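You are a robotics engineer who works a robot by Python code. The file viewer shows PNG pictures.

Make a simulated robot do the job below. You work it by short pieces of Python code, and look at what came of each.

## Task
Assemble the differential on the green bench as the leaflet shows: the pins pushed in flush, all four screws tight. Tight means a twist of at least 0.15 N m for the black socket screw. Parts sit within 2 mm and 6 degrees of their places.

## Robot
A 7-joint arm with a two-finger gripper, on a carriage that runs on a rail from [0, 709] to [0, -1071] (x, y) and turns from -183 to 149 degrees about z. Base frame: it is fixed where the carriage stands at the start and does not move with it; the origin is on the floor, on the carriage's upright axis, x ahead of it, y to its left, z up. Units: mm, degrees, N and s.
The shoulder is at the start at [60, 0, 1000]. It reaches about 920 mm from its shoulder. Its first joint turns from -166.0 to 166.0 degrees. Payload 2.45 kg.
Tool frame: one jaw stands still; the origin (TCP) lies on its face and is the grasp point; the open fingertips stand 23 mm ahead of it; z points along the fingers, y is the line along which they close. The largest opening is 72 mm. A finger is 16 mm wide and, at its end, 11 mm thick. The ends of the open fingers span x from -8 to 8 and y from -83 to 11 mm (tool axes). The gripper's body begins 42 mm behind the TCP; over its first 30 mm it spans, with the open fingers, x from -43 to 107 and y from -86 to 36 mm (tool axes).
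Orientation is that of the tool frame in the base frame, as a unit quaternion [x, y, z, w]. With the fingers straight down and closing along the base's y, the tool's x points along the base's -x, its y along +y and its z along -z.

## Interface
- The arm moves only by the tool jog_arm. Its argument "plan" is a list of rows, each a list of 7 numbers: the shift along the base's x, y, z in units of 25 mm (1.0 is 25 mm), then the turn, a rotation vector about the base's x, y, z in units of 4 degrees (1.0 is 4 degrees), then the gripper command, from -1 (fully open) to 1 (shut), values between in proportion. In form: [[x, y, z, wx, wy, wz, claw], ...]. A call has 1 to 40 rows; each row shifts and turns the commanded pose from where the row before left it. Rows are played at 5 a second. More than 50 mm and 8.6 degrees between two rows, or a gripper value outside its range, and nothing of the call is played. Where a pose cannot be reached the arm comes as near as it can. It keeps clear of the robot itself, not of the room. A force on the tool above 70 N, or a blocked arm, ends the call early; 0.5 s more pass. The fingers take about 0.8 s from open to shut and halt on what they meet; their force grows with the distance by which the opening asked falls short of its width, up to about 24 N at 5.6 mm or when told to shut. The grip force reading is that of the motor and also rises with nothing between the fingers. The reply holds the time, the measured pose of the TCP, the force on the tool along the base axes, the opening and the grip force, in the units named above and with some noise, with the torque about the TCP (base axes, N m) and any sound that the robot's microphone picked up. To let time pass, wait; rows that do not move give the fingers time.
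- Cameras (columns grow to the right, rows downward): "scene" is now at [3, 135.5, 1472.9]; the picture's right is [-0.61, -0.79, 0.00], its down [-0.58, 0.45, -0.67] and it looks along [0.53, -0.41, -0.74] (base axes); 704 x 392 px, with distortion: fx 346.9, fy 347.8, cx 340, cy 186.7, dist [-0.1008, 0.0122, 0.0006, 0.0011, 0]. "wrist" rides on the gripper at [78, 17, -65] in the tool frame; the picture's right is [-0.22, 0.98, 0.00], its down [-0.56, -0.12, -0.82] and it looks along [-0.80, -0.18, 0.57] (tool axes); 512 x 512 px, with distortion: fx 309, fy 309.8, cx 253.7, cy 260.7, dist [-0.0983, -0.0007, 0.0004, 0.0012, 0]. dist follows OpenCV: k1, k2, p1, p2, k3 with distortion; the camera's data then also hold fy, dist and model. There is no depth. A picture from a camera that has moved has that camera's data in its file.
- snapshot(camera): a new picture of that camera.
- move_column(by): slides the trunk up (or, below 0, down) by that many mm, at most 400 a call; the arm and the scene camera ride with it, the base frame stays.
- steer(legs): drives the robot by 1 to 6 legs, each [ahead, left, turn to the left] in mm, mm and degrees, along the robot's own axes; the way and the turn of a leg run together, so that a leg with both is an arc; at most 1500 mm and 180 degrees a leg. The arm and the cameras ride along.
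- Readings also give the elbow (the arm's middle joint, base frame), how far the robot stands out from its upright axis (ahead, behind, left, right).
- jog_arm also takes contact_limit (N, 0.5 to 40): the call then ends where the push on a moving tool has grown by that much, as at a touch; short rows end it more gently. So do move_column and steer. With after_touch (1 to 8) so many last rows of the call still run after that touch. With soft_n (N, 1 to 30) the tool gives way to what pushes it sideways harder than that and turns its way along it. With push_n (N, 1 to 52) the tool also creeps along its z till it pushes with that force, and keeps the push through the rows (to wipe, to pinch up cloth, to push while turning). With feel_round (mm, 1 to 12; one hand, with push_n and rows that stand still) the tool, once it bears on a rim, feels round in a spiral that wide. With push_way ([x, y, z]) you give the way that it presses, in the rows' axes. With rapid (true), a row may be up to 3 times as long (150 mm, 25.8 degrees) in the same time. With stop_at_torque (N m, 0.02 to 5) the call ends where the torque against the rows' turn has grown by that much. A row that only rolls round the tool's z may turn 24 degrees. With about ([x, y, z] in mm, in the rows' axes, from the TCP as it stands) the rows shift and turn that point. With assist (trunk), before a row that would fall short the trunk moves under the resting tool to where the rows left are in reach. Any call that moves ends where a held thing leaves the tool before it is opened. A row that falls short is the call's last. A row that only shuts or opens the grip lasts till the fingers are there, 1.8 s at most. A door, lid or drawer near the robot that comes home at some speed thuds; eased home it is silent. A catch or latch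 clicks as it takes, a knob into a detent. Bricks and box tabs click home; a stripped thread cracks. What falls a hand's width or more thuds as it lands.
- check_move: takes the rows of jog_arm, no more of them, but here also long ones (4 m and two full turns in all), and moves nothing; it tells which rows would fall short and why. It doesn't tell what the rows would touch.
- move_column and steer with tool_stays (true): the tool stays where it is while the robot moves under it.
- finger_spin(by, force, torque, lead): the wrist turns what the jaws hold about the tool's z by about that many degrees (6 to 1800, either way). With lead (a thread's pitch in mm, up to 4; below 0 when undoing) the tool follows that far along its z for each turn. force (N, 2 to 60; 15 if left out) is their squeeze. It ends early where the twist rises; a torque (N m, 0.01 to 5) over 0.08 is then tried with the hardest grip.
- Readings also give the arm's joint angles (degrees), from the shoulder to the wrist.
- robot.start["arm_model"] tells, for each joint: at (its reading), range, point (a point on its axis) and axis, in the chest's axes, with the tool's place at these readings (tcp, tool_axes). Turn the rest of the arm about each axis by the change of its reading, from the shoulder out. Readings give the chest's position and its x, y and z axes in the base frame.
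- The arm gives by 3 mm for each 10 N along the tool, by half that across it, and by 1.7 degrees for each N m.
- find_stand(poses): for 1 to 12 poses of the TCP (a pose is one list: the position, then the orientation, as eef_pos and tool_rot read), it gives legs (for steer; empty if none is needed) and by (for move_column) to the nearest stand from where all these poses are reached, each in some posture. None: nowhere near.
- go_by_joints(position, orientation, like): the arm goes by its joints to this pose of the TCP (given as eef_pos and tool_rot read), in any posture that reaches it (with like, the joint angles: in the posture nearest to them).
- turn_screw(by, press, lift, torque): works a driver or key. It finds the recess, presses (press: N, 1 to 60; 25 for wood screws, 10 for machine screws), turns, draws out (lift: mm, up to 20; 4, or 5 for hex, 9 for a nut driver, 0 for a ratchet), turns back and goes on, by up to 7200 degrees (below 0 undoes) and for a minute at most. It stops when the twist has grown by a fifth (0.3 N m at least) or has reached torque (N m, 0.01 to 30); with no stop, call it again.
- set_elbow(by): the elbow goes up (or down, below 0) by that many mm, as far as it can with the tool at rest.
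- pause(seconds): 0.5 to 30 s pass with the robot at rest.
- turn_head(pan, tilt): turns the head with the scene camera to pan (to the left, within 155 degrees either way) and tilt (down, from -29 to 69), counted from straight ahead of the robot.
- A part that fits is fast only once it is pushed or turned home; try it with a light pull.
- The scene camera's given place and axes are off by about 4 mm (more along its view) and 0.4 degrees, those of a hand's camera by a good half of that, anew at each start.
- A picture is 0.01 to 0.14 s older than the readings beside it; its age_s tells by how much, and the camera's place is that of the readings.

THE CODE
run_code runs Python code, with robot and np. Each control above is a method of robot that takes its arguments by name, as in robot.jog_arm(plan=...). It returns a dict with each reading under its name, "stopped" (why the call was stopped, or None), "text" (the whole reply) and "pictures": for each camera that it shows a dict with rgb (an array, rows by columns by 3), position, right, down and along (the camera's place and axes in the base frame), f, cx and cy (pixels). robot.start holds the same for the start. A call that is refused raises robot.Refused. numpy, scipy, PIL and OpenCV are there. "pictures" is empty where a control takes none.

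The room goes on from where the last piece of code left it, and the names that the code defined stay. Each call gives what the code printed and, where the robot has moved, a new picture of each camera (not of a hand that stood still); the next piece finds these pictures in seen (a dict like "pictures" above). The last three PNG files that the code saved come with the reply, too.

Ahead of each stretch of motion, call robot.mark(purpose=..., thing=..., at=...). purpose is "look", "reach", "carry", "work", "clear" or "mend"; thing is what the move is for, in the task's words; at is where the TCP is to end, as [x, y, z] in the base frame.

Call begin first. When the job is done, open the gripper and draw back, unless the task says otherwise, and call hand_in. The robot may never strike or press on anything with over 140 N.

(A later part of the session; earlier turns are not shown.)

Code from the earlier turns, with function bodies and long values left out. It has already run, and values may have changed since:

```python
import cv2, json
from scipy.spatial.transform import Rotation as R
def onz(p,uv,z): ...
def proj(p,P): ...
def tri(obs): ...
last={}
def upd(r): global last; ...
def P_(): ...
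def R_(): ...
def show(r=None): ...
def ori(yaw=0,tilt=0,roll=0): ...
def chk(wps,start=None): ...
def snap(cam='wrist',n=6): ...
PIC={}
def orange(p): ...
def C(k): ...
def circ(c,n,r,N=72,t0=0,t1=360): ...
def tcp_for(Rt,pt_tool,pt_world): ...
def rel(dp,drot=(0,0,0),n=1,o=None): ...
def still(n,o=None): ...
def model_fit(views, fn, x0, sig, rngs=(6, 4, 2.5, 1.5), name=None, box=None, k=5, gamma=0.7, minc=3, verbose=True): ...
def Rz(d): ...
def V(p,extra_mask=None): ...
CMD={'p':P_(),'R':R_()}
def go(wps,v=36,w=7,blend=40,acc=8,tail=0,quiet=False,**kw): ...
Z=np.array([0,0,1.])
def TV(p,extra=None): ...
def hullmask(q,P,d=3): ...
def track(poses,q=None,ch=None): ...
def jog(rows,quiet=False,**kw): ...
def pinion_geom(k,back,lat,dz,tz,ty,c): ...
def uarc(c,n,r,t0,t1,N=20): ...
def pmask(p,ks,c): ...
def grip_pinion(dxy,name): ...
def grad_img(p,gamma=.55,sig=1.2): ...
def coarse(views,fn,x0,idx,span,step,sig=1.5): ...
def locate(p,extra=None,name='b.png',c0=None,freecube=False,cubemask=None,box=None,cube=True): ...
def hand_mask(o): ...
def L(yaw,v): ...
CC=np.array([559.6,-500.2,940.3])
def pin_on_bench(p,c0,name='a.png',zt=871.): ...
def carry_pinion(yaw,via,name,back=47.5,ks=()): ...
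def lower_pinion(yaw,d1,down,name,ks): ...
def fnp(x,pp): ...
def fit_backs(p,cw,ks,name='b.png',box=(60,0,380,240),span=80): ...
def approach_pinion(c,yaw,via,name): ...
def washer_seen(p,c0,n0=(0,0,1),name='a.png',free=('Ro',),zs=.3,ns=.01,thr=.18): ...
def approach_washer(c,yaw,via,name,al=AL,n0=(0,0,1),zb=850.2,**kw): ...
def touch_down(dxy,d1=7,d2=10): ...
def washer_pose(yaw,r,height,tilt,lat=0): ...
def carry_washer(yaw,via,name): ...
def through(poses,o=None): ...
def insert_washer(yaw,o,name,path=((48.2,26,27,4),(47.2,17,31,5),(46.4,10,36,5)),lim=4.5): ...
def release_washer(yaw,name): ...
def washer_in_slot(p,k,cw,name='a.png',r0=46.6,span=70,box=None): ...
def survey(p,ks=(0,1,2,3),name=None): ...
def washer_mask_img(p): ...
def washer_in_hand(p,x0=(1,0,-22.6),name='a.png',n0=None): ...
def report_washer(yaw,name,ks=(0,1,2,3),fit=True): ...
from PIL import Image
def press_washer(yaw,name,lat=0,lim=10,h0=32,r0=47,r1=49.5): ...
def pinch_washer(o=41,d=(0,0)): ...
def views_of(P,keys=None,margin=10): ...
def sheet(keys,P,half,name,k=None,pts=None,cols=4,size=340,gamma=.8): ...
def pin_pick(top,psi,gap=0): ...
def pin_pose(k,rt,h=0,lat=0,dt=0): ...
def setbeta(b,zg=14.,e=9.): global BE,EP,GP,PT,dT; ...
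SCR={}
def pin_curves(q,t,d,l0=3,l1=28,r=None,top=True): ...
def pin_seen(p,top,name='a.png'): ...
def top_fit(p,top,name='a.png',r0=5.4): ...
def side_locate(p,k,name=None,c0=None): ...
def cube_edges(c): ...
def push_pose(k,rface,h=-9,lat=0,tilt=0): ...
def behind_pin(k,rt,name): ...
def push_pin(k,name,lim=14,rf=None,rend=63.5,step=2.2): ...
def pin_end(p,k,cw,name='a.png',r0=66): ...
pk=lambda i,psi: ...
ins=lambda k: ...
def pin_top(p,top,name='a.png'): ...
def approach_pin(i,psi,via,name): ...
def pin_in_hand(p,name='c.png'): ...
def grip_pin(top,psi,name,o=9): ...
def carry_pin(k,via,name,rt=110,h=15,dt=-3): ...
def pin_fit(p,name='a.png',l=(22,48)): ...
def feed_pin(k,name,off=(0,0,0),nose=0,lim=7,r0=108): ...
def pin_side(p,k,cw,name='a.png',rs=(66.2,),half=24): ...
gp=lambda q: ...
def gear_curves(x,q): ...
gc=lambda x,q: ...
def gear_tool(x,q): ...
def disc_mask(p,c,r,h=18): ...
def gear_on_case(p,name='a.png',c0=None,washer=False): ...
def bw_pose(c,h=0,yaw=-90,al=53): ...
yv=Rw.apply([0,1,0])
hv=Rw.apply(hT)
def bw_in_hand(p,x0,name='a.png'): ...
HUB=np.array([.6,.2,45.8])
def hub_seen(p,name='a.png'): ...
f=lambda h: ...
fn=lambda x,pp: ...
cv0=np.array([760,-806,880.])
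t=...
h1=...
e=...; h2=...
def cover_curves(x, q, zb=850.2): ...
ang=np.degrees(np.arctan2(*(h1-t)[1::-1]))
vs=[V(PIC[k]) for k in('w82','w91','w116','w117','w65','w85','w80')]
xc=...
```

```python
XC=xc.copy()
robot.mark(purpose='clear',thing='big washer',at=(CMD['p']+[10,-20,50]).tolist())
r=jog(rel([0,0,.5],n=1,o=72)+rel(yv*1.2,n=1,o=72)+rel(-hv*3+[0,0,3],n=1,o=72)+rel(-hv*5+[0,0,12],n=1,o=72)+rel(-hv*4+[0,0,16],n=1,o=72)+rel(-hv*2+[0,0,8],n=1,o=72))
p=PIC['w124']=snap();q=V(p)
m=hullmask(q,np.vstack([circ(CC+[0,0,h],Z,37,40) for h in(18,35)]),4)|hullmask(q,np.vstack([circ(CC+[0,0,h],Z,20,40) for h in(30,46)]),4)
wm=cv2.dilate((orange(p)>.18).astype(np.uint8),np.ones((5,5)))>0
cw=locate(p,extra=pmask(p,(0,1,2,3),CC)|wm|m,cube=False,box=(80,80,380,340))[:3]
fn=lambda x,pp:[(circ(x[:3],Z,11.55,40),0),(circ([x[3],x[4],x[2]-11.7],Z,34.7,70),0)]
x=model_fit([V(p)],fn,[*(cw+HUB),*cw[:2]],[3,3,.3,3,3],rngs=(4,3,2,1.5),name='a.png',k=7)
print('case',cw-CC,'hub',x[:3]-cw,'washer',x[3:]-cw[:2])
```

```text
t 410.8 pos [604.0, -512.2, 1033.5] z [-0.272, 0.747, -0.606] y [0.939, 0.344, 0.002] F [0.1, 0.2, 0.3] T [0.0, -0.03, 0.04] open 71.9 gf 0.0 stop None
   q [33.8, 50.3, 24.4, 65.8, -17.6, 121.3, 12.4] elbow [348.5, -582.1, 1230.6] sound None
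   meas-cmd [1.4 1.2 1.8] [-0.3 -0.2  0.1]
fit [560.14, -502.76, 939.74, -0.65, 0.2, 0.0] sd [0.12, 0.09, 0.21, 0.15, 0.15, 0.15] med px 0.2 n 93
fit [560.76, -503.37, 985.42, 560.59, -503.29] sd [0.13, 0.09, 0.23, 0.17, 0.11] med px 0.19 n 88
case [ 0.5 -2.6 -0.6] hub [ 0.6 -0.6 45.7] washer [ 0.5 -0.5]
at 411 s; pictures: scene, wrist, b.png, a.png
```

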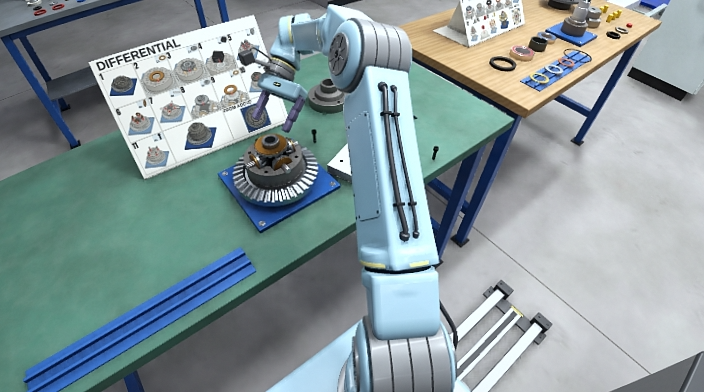

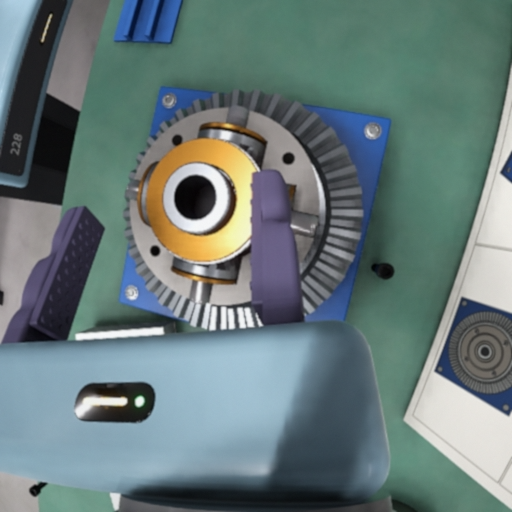

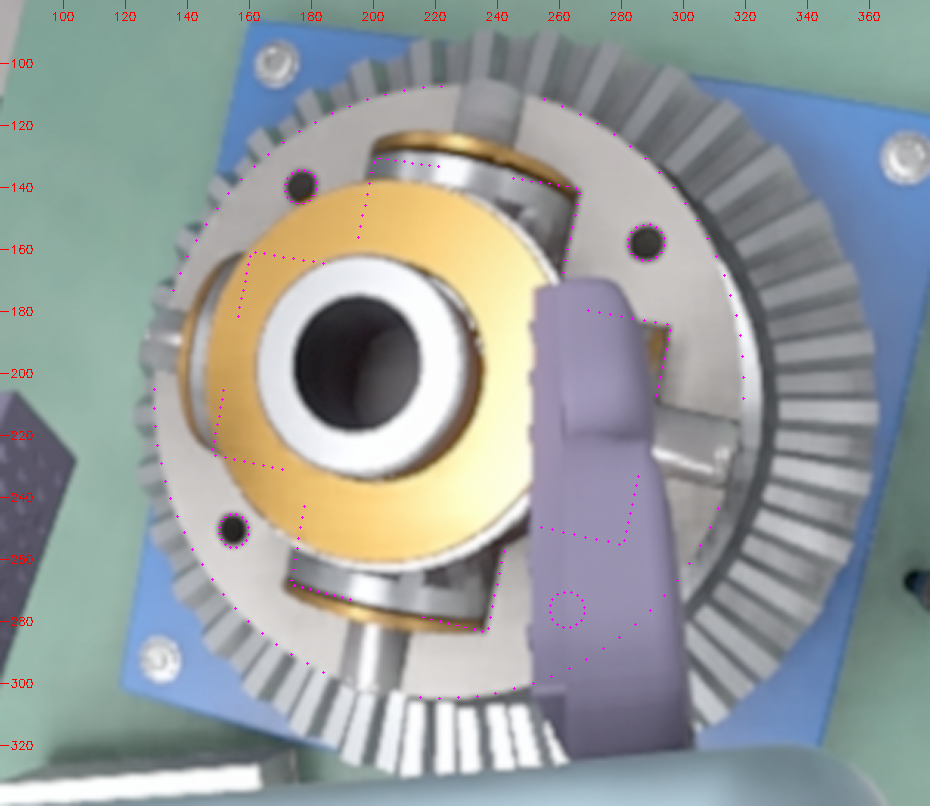

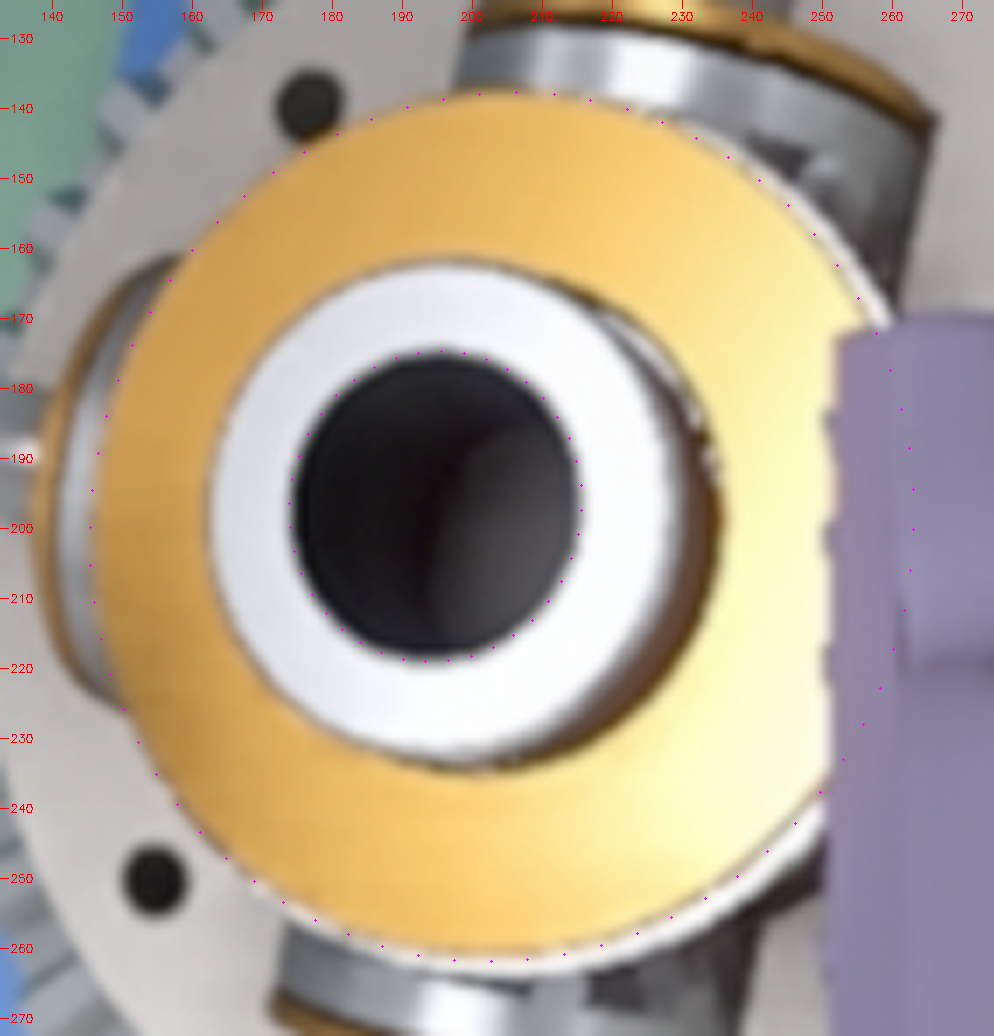

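```python
def washer_overlay(key,ks,name):
    p=PIC[key];q=V(p)
    m=hullmask(q,np.vstack([circ(CC+[0,0,h],Z,37,40) for h in(18,35)]),4)|hullmask(q,np.vstack([circ(CC+[0,0,h],Z,20,40) for h in(30,46)]),4)
    wm=cv2.dilate((orange(p)>.18).astype(np.uint8),np.ones((5,5)))>0
    cw=locate(p,extra=pmask(p,(0,1,2,3),CC)|wm|m,cube=False,name=None)[:3]
    tiles=[]
    for k in ks:
        b,n=pinion_geom(k,47.75,0,-.4,0,0,cw);u=proj(q,uarc(b,n,22.5,-90,90,30));c=proj(q,b+[0,0,14])
        h=45;x0,y0=int(c[0])-h,int(c[1])-h;kk=7
        t=cv2.warpAffine(q['rgb'],np.array([[kk,0,(-x0+.5)*kk-.5],[0,kk,(-y0+.5)*kk-.5]]),(2*h*kk,2*h*kk),flags=cv2.INTER_CUBIC)
        for a,bb in u: cv2.circle(t,(int((a-x0+.5)*kk),int((bb-y0+.5)*kk)),1,(255,0,255),-1)
        cv2.putText(t,'%s k=%d'%(key,k),(5,20),0,.6,(255,0,0),1);tiles.append(t)
    return tiles
T_=washer_overlay('w124',(1,3),None)+washer_overlay('w117',(0,),None)+washer_overlay('w90',(1,),None)
Image.fromarray(np.vstack([np.hstack(T_[:2]),np.hstack(T_[2:])])).save('a.png')
T_=washer_overlay('w124',(2,),None)+washer_overlay('w123',(3,),None)
Image.fromarray(np.hstack(T_)).save('b.png')
```

```text
fit [560.14, -502.76, 939.74, -0.65, 0.2, 0.0] sd [0.12, 0.09, 0.21, 0.15, 0.15, 0.15] med px 0.2 n 93
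fit [558.97, -500.44, 940.0, -0.65, 0.2, 0.0] sd [0.08, 0.08, 0.21, 0.15, 0.15, 0.15] med px 0.2 n 91
fit [560.49, -500.36, 940.02, -0.65, 0.2, 0.0] sd [0.08, 0.06, 0.19, 0.15, 0.15, 0.15] med px 0.17 n 89
fit [560.14, -502.76, 939.74, -0.65, 0.2, 0.0] sd [0.12, 0.09, 0.21, 0.15, 0.15, 0.15] med px 0.2 n 93
fit [559.41, -500.2, 939.76, -0.65, 0.2, 0.0] sd [0.1, 0.08, 0.16, 0.15, 0.15, 0.15] med px 0.12 n 68
at 411 s; pictures: a.png, b.png
```

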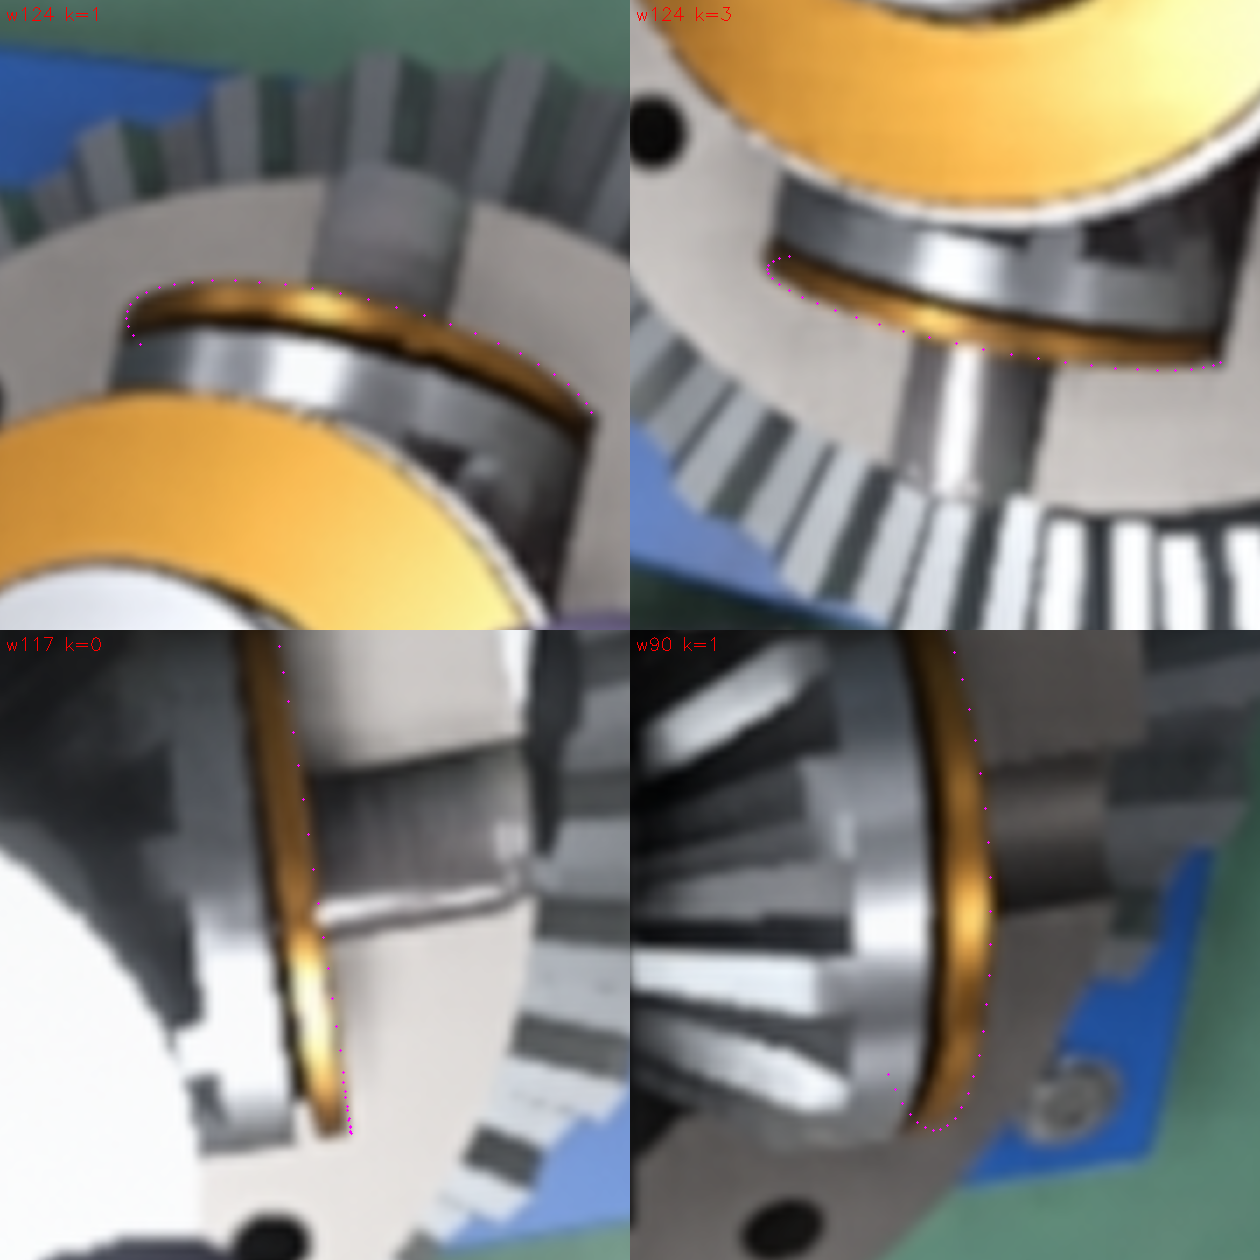

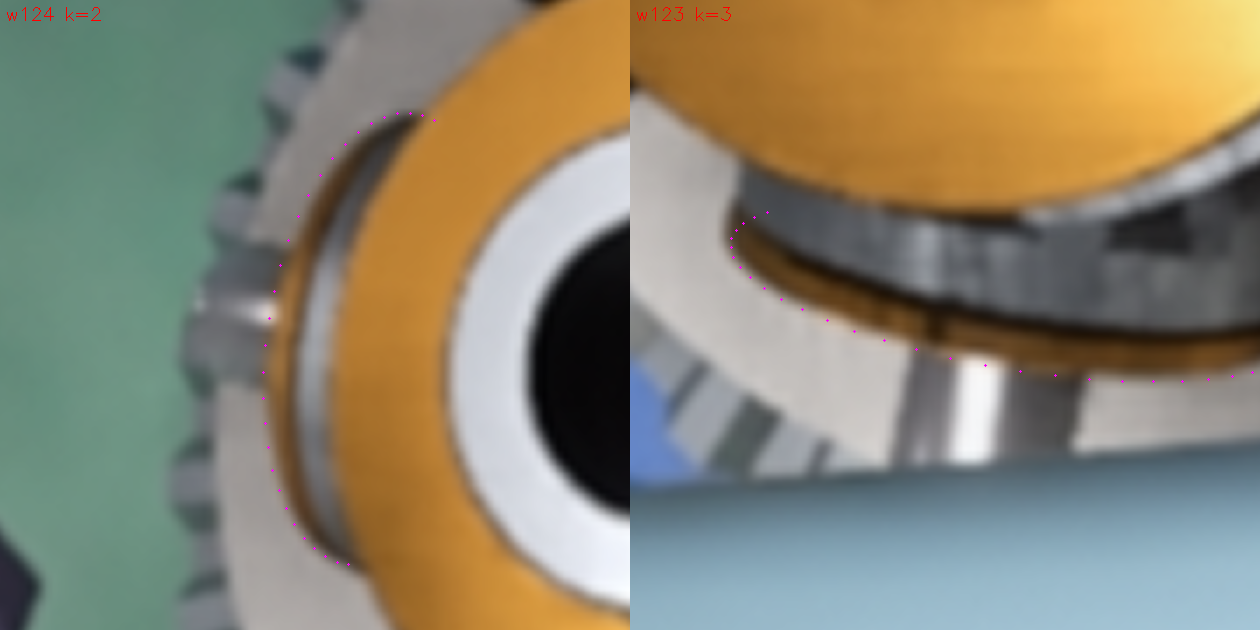

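```python
robot.mark(purpose='reach',thing='cover',at=[604,-787,1033])
c0=np.array(last['chest position']);p_before=P_()-CMD['p']
r=upd(robot.steer(legs=[[0,-275,0]]));print(r['text'])
CMD['p']=CMD['p']+[0,-275,0];print(P_()-CMD['p'],p_before,np.degrees((R_()*CMD['R'].inv()).as_rotvec()))
PIC['w125']=snap();PIC['s125']=snap('scene')
print([robot.snapshot(camera='wrist').keys()][0])
```

```text
time: 412.9
eef_pos: [603.5, -802.4, 1033.0]
tool_rot: [0.513, 0.735, 0.255, -0.364]
ft_force: [-0.7, 0.1, -0.6]
torque: [0.04, 0.0, -0.02]
opening: 71.9
grasp_force: 0.1
joint angles: [33.8, 50.4, 24.5, 65.8, -17.6, 121.3, 12.4]
elbow: [349.7, -871.1, 1231.5]
trunk travel left (down, up): [-482.0, 108.0]
robot x, y, heading: [-4.1, -700.7, -0.1]
stands out: [720.0, 228.0, 1618.0, 582.0]
chest position: [0.3, -698.1, 999.1]
chest axes: [[1.0, 0.0002, 0.0], [-0.0002, 1.0, 0.0], [0.0, 0.0, 1.0]]
head pan, tilt: [-37.9, 47.7]
[  0.9 -14.    1.3] [1.4 1.2 1.8] [-0.2 -0.2  0.1]
dict_keys(['stopped', 'text', 'taken', 'pictures'])
at 413 s; pictures: scene, wrist
```

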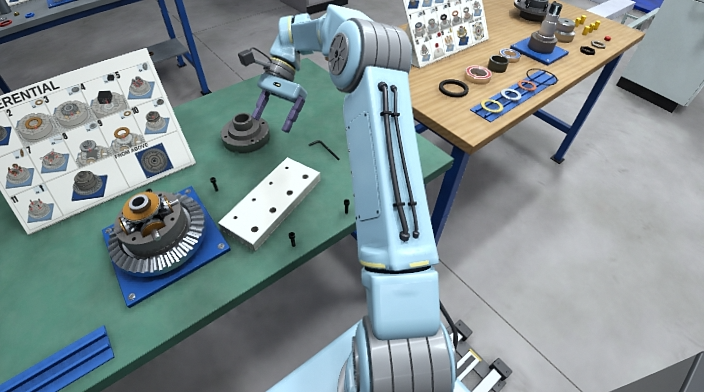

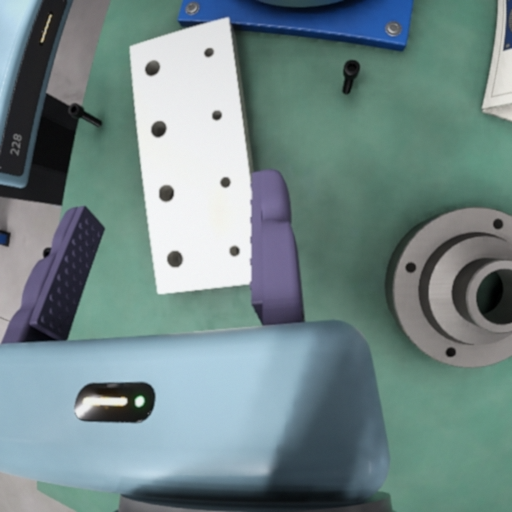

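```python
CMD['p']=CMD['p']+[0,-15.0,0]
def cover_top(x,q):
    c=np.array([x[0],x[1],0.]);v=q['position'][:2]-c[:2];a0=np.arctan2(v[1],v[0])
    ar=lambda r,z,t0,t1,N=20:np.array([c+[r*np.cos(a0+t),r*np.sin(a0+t),z] for t in np.radians(np.linspace(t0,t1,N))])
    cs=[(ar(66.2,x[3],-110,110,36),0),(ar(x[6],x[3],-60,60),0),(ar(x[6],x[5],-60,60),0),(ar(x[8],x[7],0,355,30),0),(ar(x[9],x[7],0,355,30),0)]
    if 'holes' not in q: q['holes']=[k for k in range(4) if np.cos(np.radians(x[2]+90*k)-a0)>-.45]
    for k in q['holes']:
        a=np.radians(x[2]+90*k);cs.append((circ(c+[x[4]*np.cos(a),x[4]*np.sin(a),x[3]],Z,3.7,14),0))
    return cs
q=V(PIC['w125']);x0=[762.5,-806.5,174.5,877.2,55.15,891.7,45,916.7,24.6,18.8]
x=coarse([q],cover_top,x0,[0,1,2],(5,5,2),.7)
x=model_fit([q],cover_top,x,[3,3,2,.7,.4,1,1,1,1,1],rngs=(3,2,1.5),name='a.png',k=7)
print(onz(q,(352,67),890),SCR['B'],onz(q,(75.5,110.5),890),SCR['C'])
```

```text
fit [762.85, -806.63, 174.44, 876.75, 55.22, 891.45, 45.93, 915.41, 25.38, 19.23] sd [0.24, 0.09, 0.15, 0.49, 0.15, 0.99, 0.16, 0.52, 0.22, 0.17] med px 0.18 n 134
[ 627.2 -657.   890. ] [ 626.5 -656.1  890.5] [ 385.1 -722.8  890. ] [ 381.4 -722.   888.9]
at 413 s; pictures: a.png
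```

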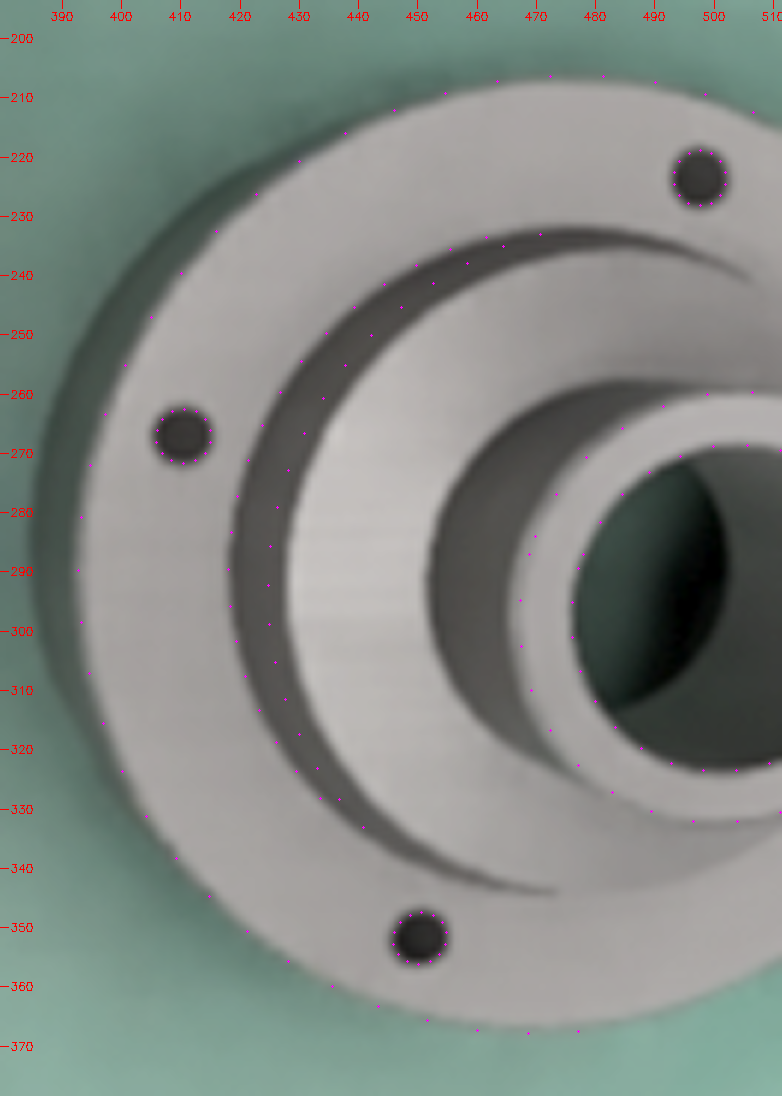

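```python
CV=np.array([762.8,-806.6,916.]);CR=25.3;Rc=ori(39.4,0)
pg=tcp_for(Rc,(0,-CR-6,2),CV)
wps=[(np.array([690,-790,1020.]),ori(-5,-18),66),(pg+[0,0,60],Rc,64),(pg+[0,0,32],Rc,64)]
t=chk(wps);print(t);track([w[:2] for w in wps]+[(pg,Rc),(pg+[0,0,60],Rc),(np.array([660,-630,1060.]),ori(20,0)),(np.array([560,-475,1060.]),ori(0,0))])
if t.startswith('every'):
    robot.mark(purpose='reach',thing='cover',at=pg.tolist())
    go(wps,v=30,tail=1)
    p=PIC['w126']=snap();q=V(p)
    x0=[762.8,-806.6,174.4,876.9,55.2,891.5,45.9,916,25.3,19.1]
    cover_top2=lambda x,q:[c for i,c in enumerate(cover_top(x,q)) if i!=2]
    x=coarse([q],cover_top2,x0,[0,1,2],(4,4,1.4),.7)
    xc=model_fit([q],cover_top2,x,[3,3,2,1,.2,1,1,1,1,1],rngs=(3,2,1.5),name='a.png',k=5)
```

```text
every row is in reach
[ 690. -790. 1020.] [ 13.  59.  17.  35. -62. 132. -46.] err 0.0 elbow [ 421. -769. 1175.] wrist [ 746. -795. 1193.]
[ 743. -782.  978.] [ 16.  59.  26.  44. -52.  97. -66.] err 0.0 elbow [ 417. -781. 1178.] wrist [ 743. -783. 1160.]
[ 743. -782.  950.] [ 16.  60.  26.  47. -50.  92. -64.] err 0.0 elbow [ 419. -785. 1172.] wrist [ 743. -783. 1132.]
[ 743. -782.  918.] [ 16.  61.  25.  50. -48.  86. -61.] err 0.0 elbow [ 423. -788. 1163.] wrist [ 743. -783. 1100.]
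[ 743. -782.  978.] [ 15.  59.  22.  44. -48.  96. -67.] err 0.0 elbow [ 417. -776. 1180.] wrist [ 743. -783. 1160.]
[ 660. -630. 1060.] [  3.  39.  18.  68. -38.  89. -32.] err 0.0 elbow [ 345. -701. 1291.] wrist [ 660. -630. 1242.]
[ 560. -475. 1060.] [-16.  30.  13.  83. -30.  80.   7.] err 0.0 elbow [ 285. -626. 1331.] wrist [ 560. -475. 1242.]
t 417.9 pos [744.7, -780.8, 951.2] z [0.001, 0.003, -1.0] y [-0.638, 0.77, 0.001] F [0.0, 0.5, 0.8] T [0.02, 0.01, 0.0] open 63.9 gf 0.1 stop None
   q [19.9, 62.6, 39.5, 46.0, -63.8, 95.8, -60.7] elbow [416.3, -803.1, 1158.9] sound None
   meas-cmd [1.8 1.6 1.2] [ 0.1 -0.1  0.2]
fit [763.07, -804.28, 174.81, 875.98, 55.37, 891.5, 46.58, 915.92, 25.36, 19.6] sd [0.1, 0.05, 0.17, 0.23, 0.11, 1.0, 0.1, 0.15, 0.08, 0.07] med px 0.15 n 125
at 418 s; pictures: scene, wrist, a.png
```

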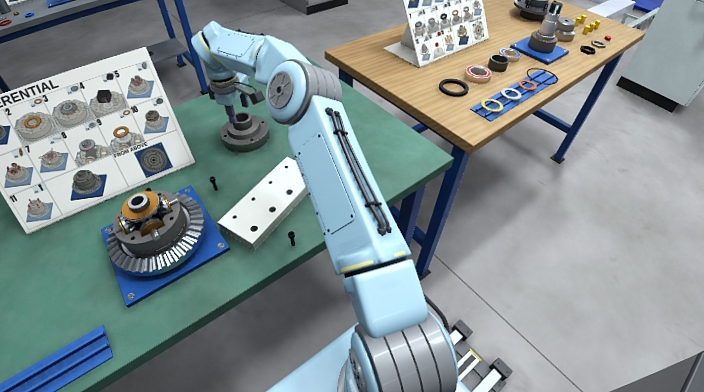

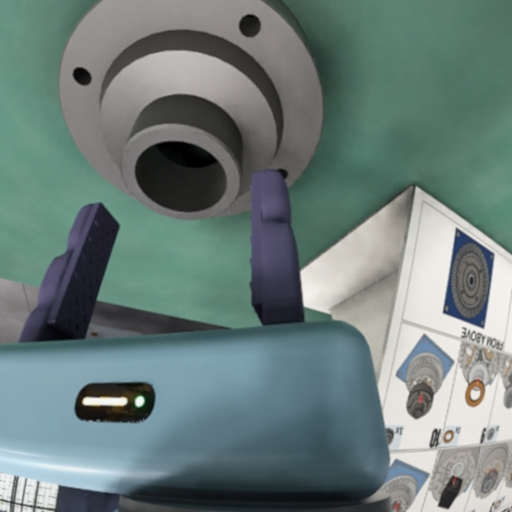

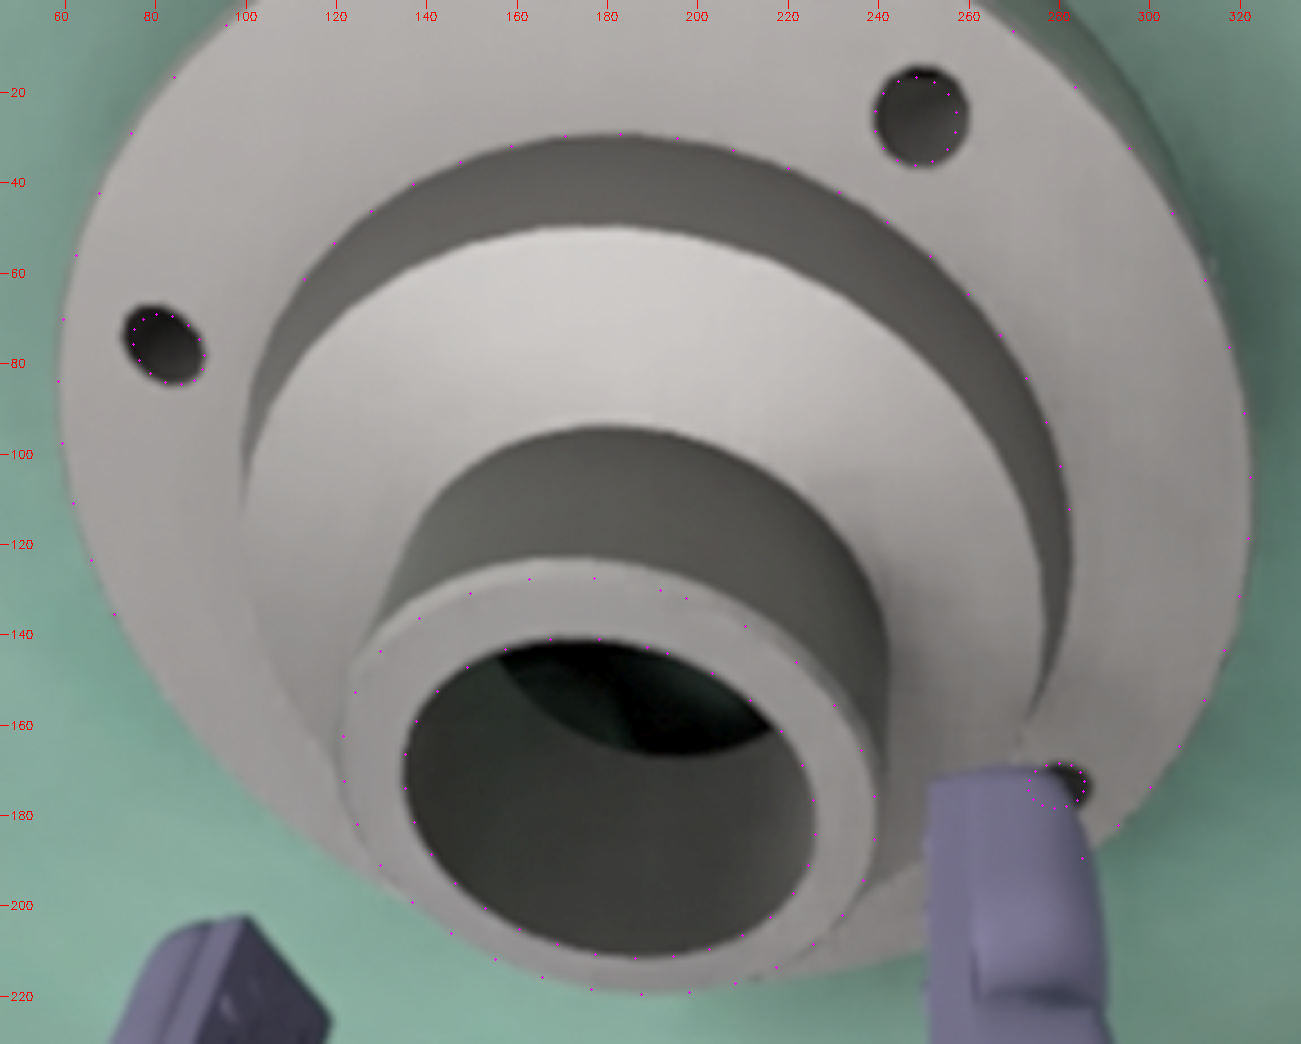

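```python
CV=np.array([762.3,-805.3,916.]);CR=25.8
pg=tcp_for(Rc,(0,-CR-4.5,3),CV);p2=tcp_for(Rc,(0,-CR-.3,3),CV)
robot.mark(purpose='reach',thing='cover',at=p2.tolist())
r=jog(through([(pg+[0,0,14],Rc,2),(pg+[0,0,1],Rc,2)])+rel(p2-pg-[0,0,1],n=2,o=57)+still(1,50)+still(3,0))
p=PIC['w127']=snap()
def cover_tool(x,q):
    # x: cx,cy,ztop, ang, tiltx, tilty
    Rm=R.from_rotvec([x[4],x[5],0]);t=np.array(x[:3]);tr=lambda P:t+Rm.apply(P)
    ar=lambda r,z,t0,t1,N=20:np.array([[r*np.cos(a),r*np.sin(a),z] for a in np.radians(np.linspace(t0,t1,N))])
    cs=[(tr(ar(19.55,0,0,355,40)),0),(tr(ar(66.2,39.6,-95,135,60)),0),(tr(ar(46.4,39.6,-40,85,24)),0)]
    for k in(0,1):
        a=np.radians(x[3]-45+90*k);cs.append((tr(circ([55.15*np.cos(a),55.15*np.sin(a),39.6],Z,4.3,18)),0))
    return cs
def cover_in_hand(p,x0=(0,-25.6,3,0,0,0),name='a.png'):
    q=TV(p);x=coarse([q],cover_tool,x0,[0,2,3],(3,3,2),.5)
    x=model_fit([q],cover_tool,x,[3,1,3,2,.02,.02],rngs=(4,3,2,1.5),name=name,k=4);print('cover in hand',np.round(x[:4],2),'tilt deg',np.degrees(x[4:]));return x
xh=cover_in_hand(p)
```

```text
t 420.8 pos [748.8, -783.9, 920.4] z [0.004, -0.001, -1.0] y [-0.641, 0.767, -0.003] F [2.9, -2.8, 0.6] T [0.09, 0.04, 0.02] open 51.4 gf 23.6 stop None
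   q [20.8, 65.5, 41.5, 47.3, -65.6, 92.1, -58.1] elbow [422.8, -811.0, 1141.2] sound None
   meas-cmd [3.1 1.2 1.4] [-0.  -0.3  0.5]
fit [3.16, -26.55, 2.91, 0.35, -0.0, 0.0] sd [0.11, 0.08, 0.1, 0.14, 0.0, 0.0] med px 0.35 n 132
cover in hand [  3.2 -26.6   2.9   0.3] tilt deg [-0.2  0.1]
at 421 s; pictures: scene, wrist, a.png
```

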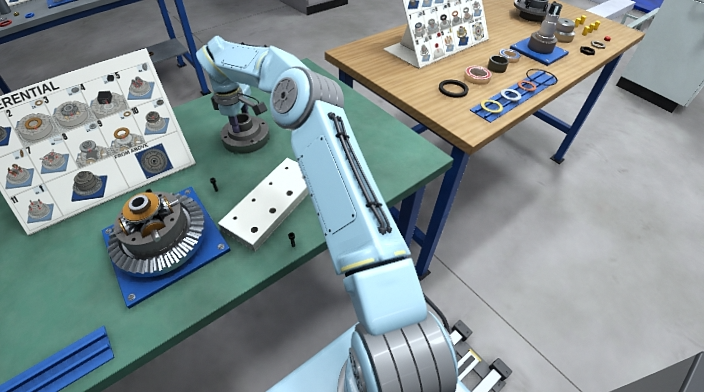

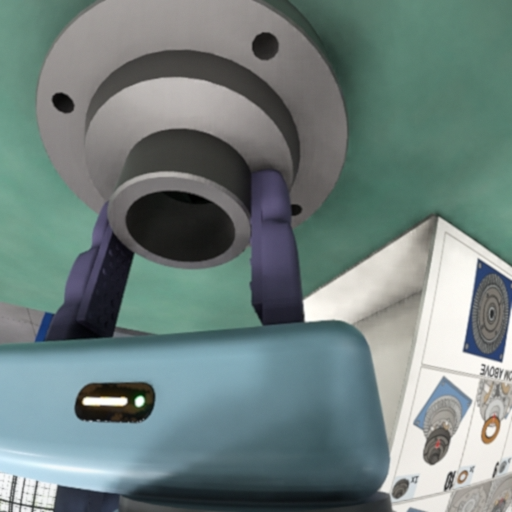

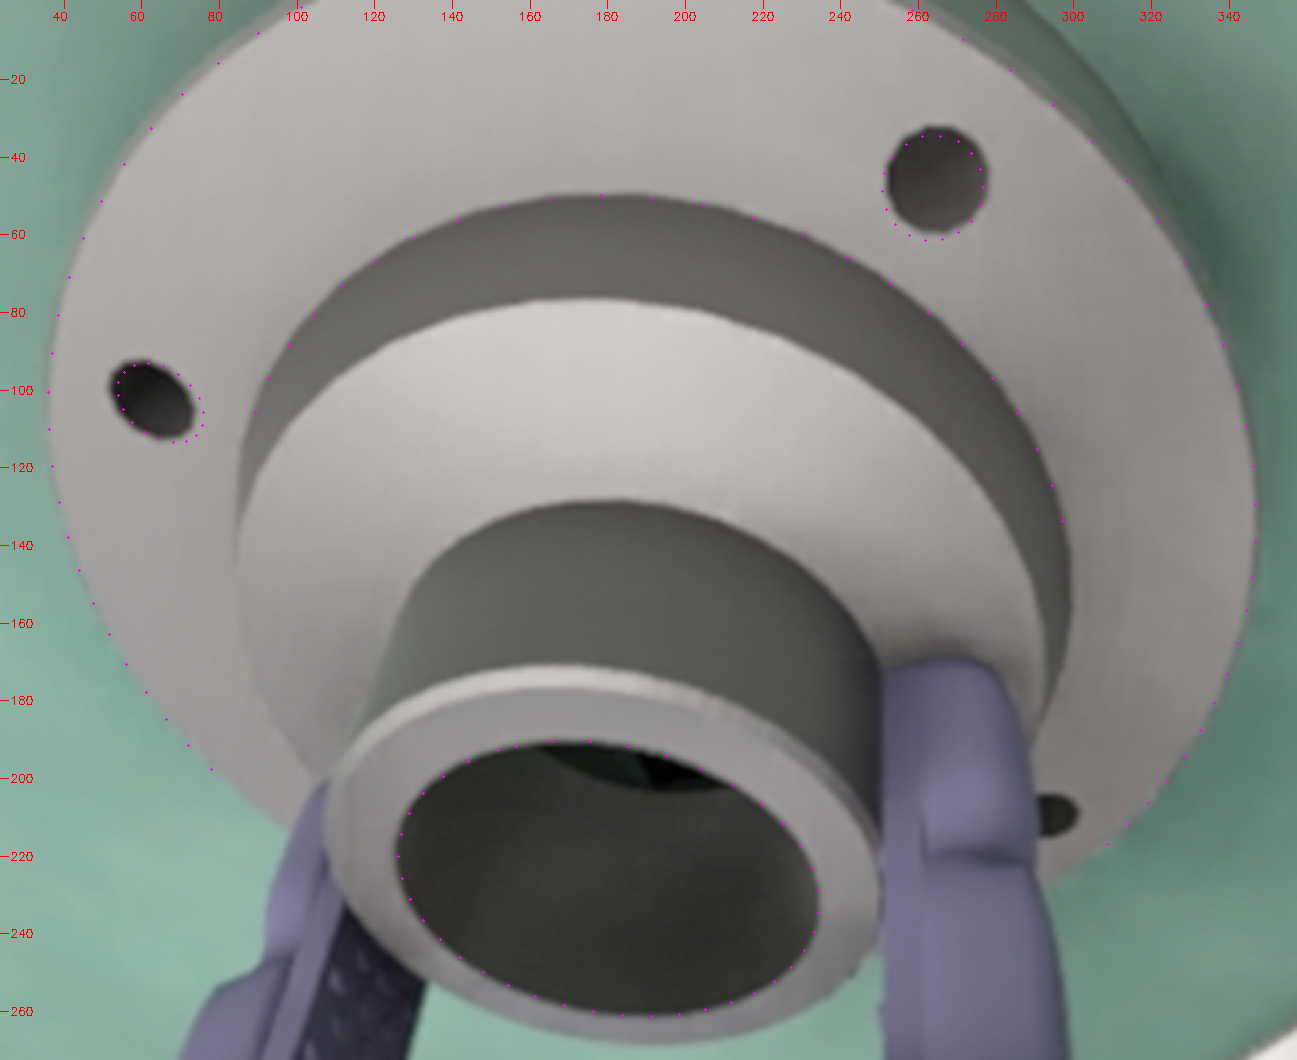

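```python
robot.mark(purpose='carry',thing='cover',at=[560,-474,1010])
r=jog(rel((1,0,3),n=1)+rel((0,0,7),n=1)+rel((-1,1,10),n=1)+rel((-2,2,8),n=1)+still(2))
p=PIC['w128']=snap();xh2=cover_in_hand(p,xh);print(r.get('mean force'))
```

```text
t 422.6 pos [745.4, -780.0, 946.8] z [0.003, -0.001, -1.0] y [-0.641, 0.767, -0.003] F [-0.4, 0.3, -17.9] T [0.43, 0.27, -0.03] open 51.4 gf 24.1 stop None
   q [20.3, 63.1, 40.9, 46.8, -65.1, 95.0, -59.7] elbow [422.1, -806.4, 1158.6] sound None
   meas-cmd [ 1.7  2.1 -0.2] [-0.1 -0.1  0.5]
fit [3.42, -26.4, 7.4, 0.68, 0.0, 0.0] sd [0.1, 0.08, 0.11, 0.12, 0.0, 0.0] med px 0.35 n 141
cover in hand [  3.4 -26.4   7.4   0.7] tilt deg [0.2 0.2]
[-0.24, -0.13, -18.26]
at 423 s; pictures: scene, wrist, a.png
```

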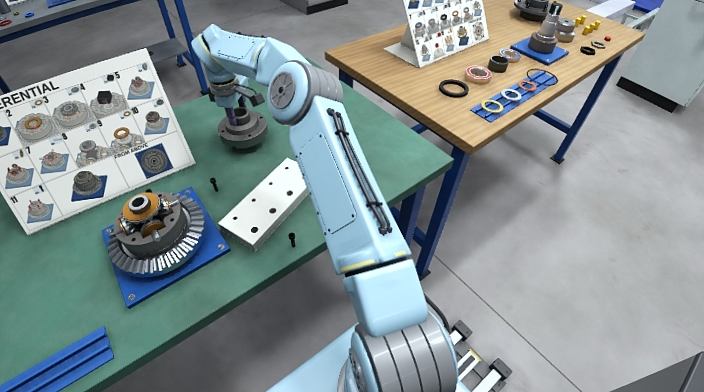

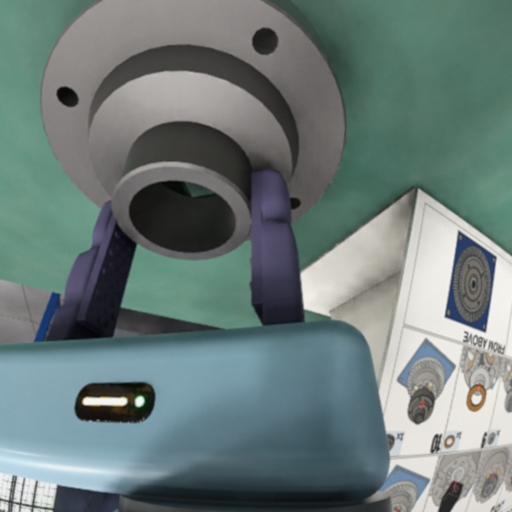

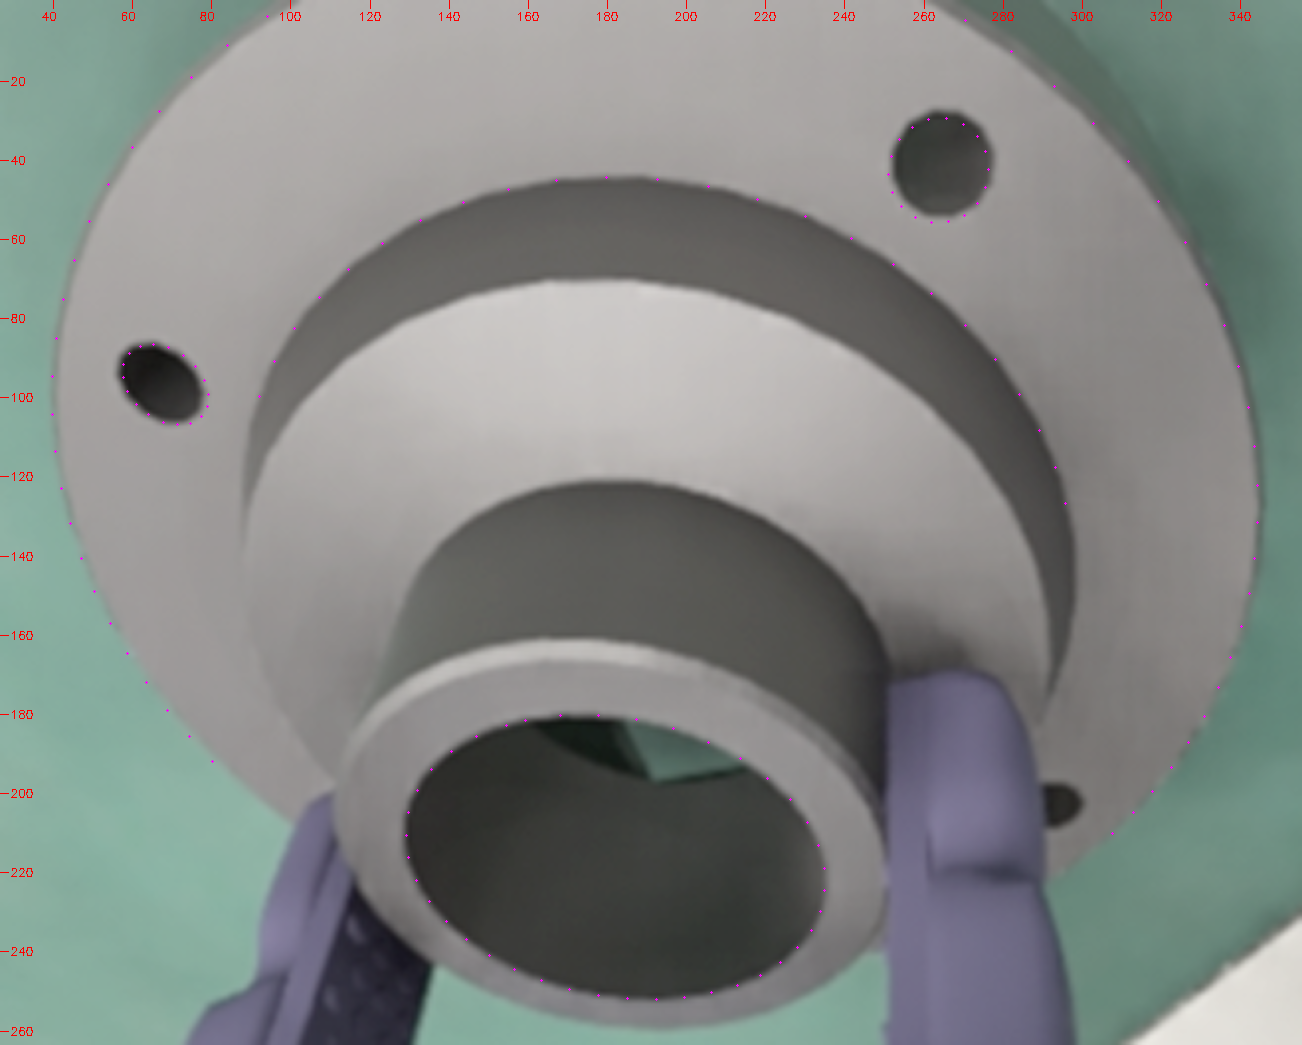

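```python
a=robot.snapshot(camera='wrist');print(a['text'][:300],a['taken'])
pa=dict(a['pictures']['wrist'],open=51.4)
x1=cover_in_hand(pa,xh2,None)
x0_=cover_in_hand(dict(seen['wrist'],open=51.4),xh2,None)
r=upd(robot.pause(seconds=.5));show(r)
p=PIC['w129']=snap();x2=cover_in_hand(p,xh2,None)
```

```text
taken 
fit [3.42, -26.4, 7.4, 0.71, 0.0, 0.0] sd [0.1, 0.08, 0.11, 0.12, 0.0, 0.0] med px 0.36 n 141
cover in hand [  3.4 -26.4   7.4   0.7] tilt deg [0.2 0.2]
fit [3.42, -26.4, 7.4, 0.67, 0.0, 0.0] sd [0.1, 0.08, 0.11, 0.12, 0.0, 0.0] med px 0.31 n 141
cover in hand [  3.4 -26.4   7.4   0.7] tilt deg [0.2 0.2]
t 423.1 pos [745.9, -779.8, 946.9] z [0.002, 0.001, -1.0] y [-0.64, 0.769, -0.001] F [0.8, 0.2, -18.5] T [0.42, 0.28, 0.02] open 51.4 gf 22.9 stop None
   q [20.2, 63.2, 40.8, 46.5, -65.1, 95.2, -59.8] elbow [419.2, -806.7, 1157.7] sound None
fit [3.43, -26.41, 7.39, 0.69, 0.0, 0.0] sd [0.1, 0.08, 0.11, 0.12, 0.0, 0.0] med px 0.33 n 141
cover in hand [  3.4 -26.4   7.4   0.7] tilt deg [0.2 0.2]
at 423 s; pictures: scene, wrist
```

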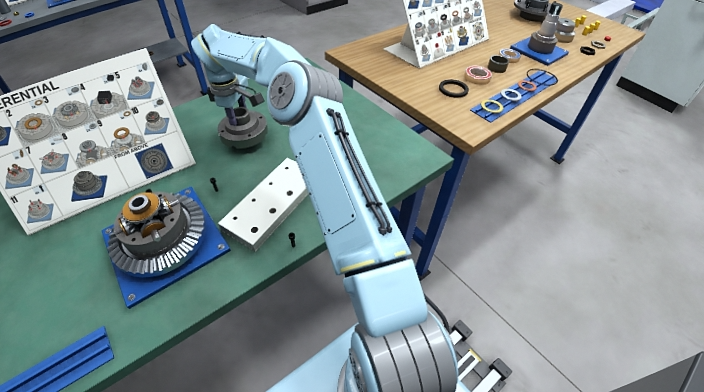

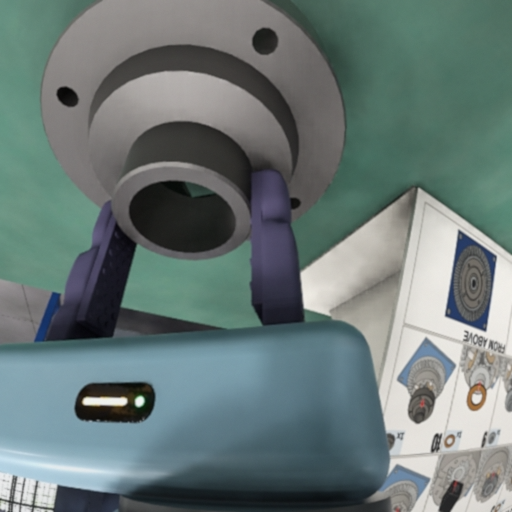

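```python
def smooth_rows(dp,drot,n,ramp=3):
    w=np.minimum(1,np.minimum(np.arange(1,n+1),np.arange(n,0,-1))/(ramp+1.));w/=w.sum()
    return [rel(np.array(dp,float)*x,np.array(drot,float)*x)[0] for x in w]
r=jog(smooth_rows((-15,22,42),(0,0,-3),15))
p=PIC['w130']=snap();x3=cover_in_hand(p,xh2,None)
```

```text
t 425.4 pos [737.2, -767.1, 977.9] z [0.011, 0.004, -1.0] y [-0.615, 0.789, -0.004] F [0.6, -0.7, -0.3] T [0.02, 0.03, 0.0] open 0.0 gf 16.0 stop stopped in row 10: the held thing left the tool; the commanded pose is now the measured one
   q [20.0, 59.7, 40.6, 48.7, -63.7, 96.0, -57.4] elbow [408.6, -798.2, 1180.3] sound None
   meas-cmd [0. 0. 0.] [0. 0. 0.]
fit [6.11, -26.56, 11.28, -3.74, 0.01, -0.0] sd [0.77, 0.56, 1.25, 0.4, 0.02, 0.02] med px 0.27 n 11
cover in hand [  6.1 -26.6  11.3  -3.7] tilt deg [ 0.6 -0.2]
at 425 s; pictures: scene, wrist
```

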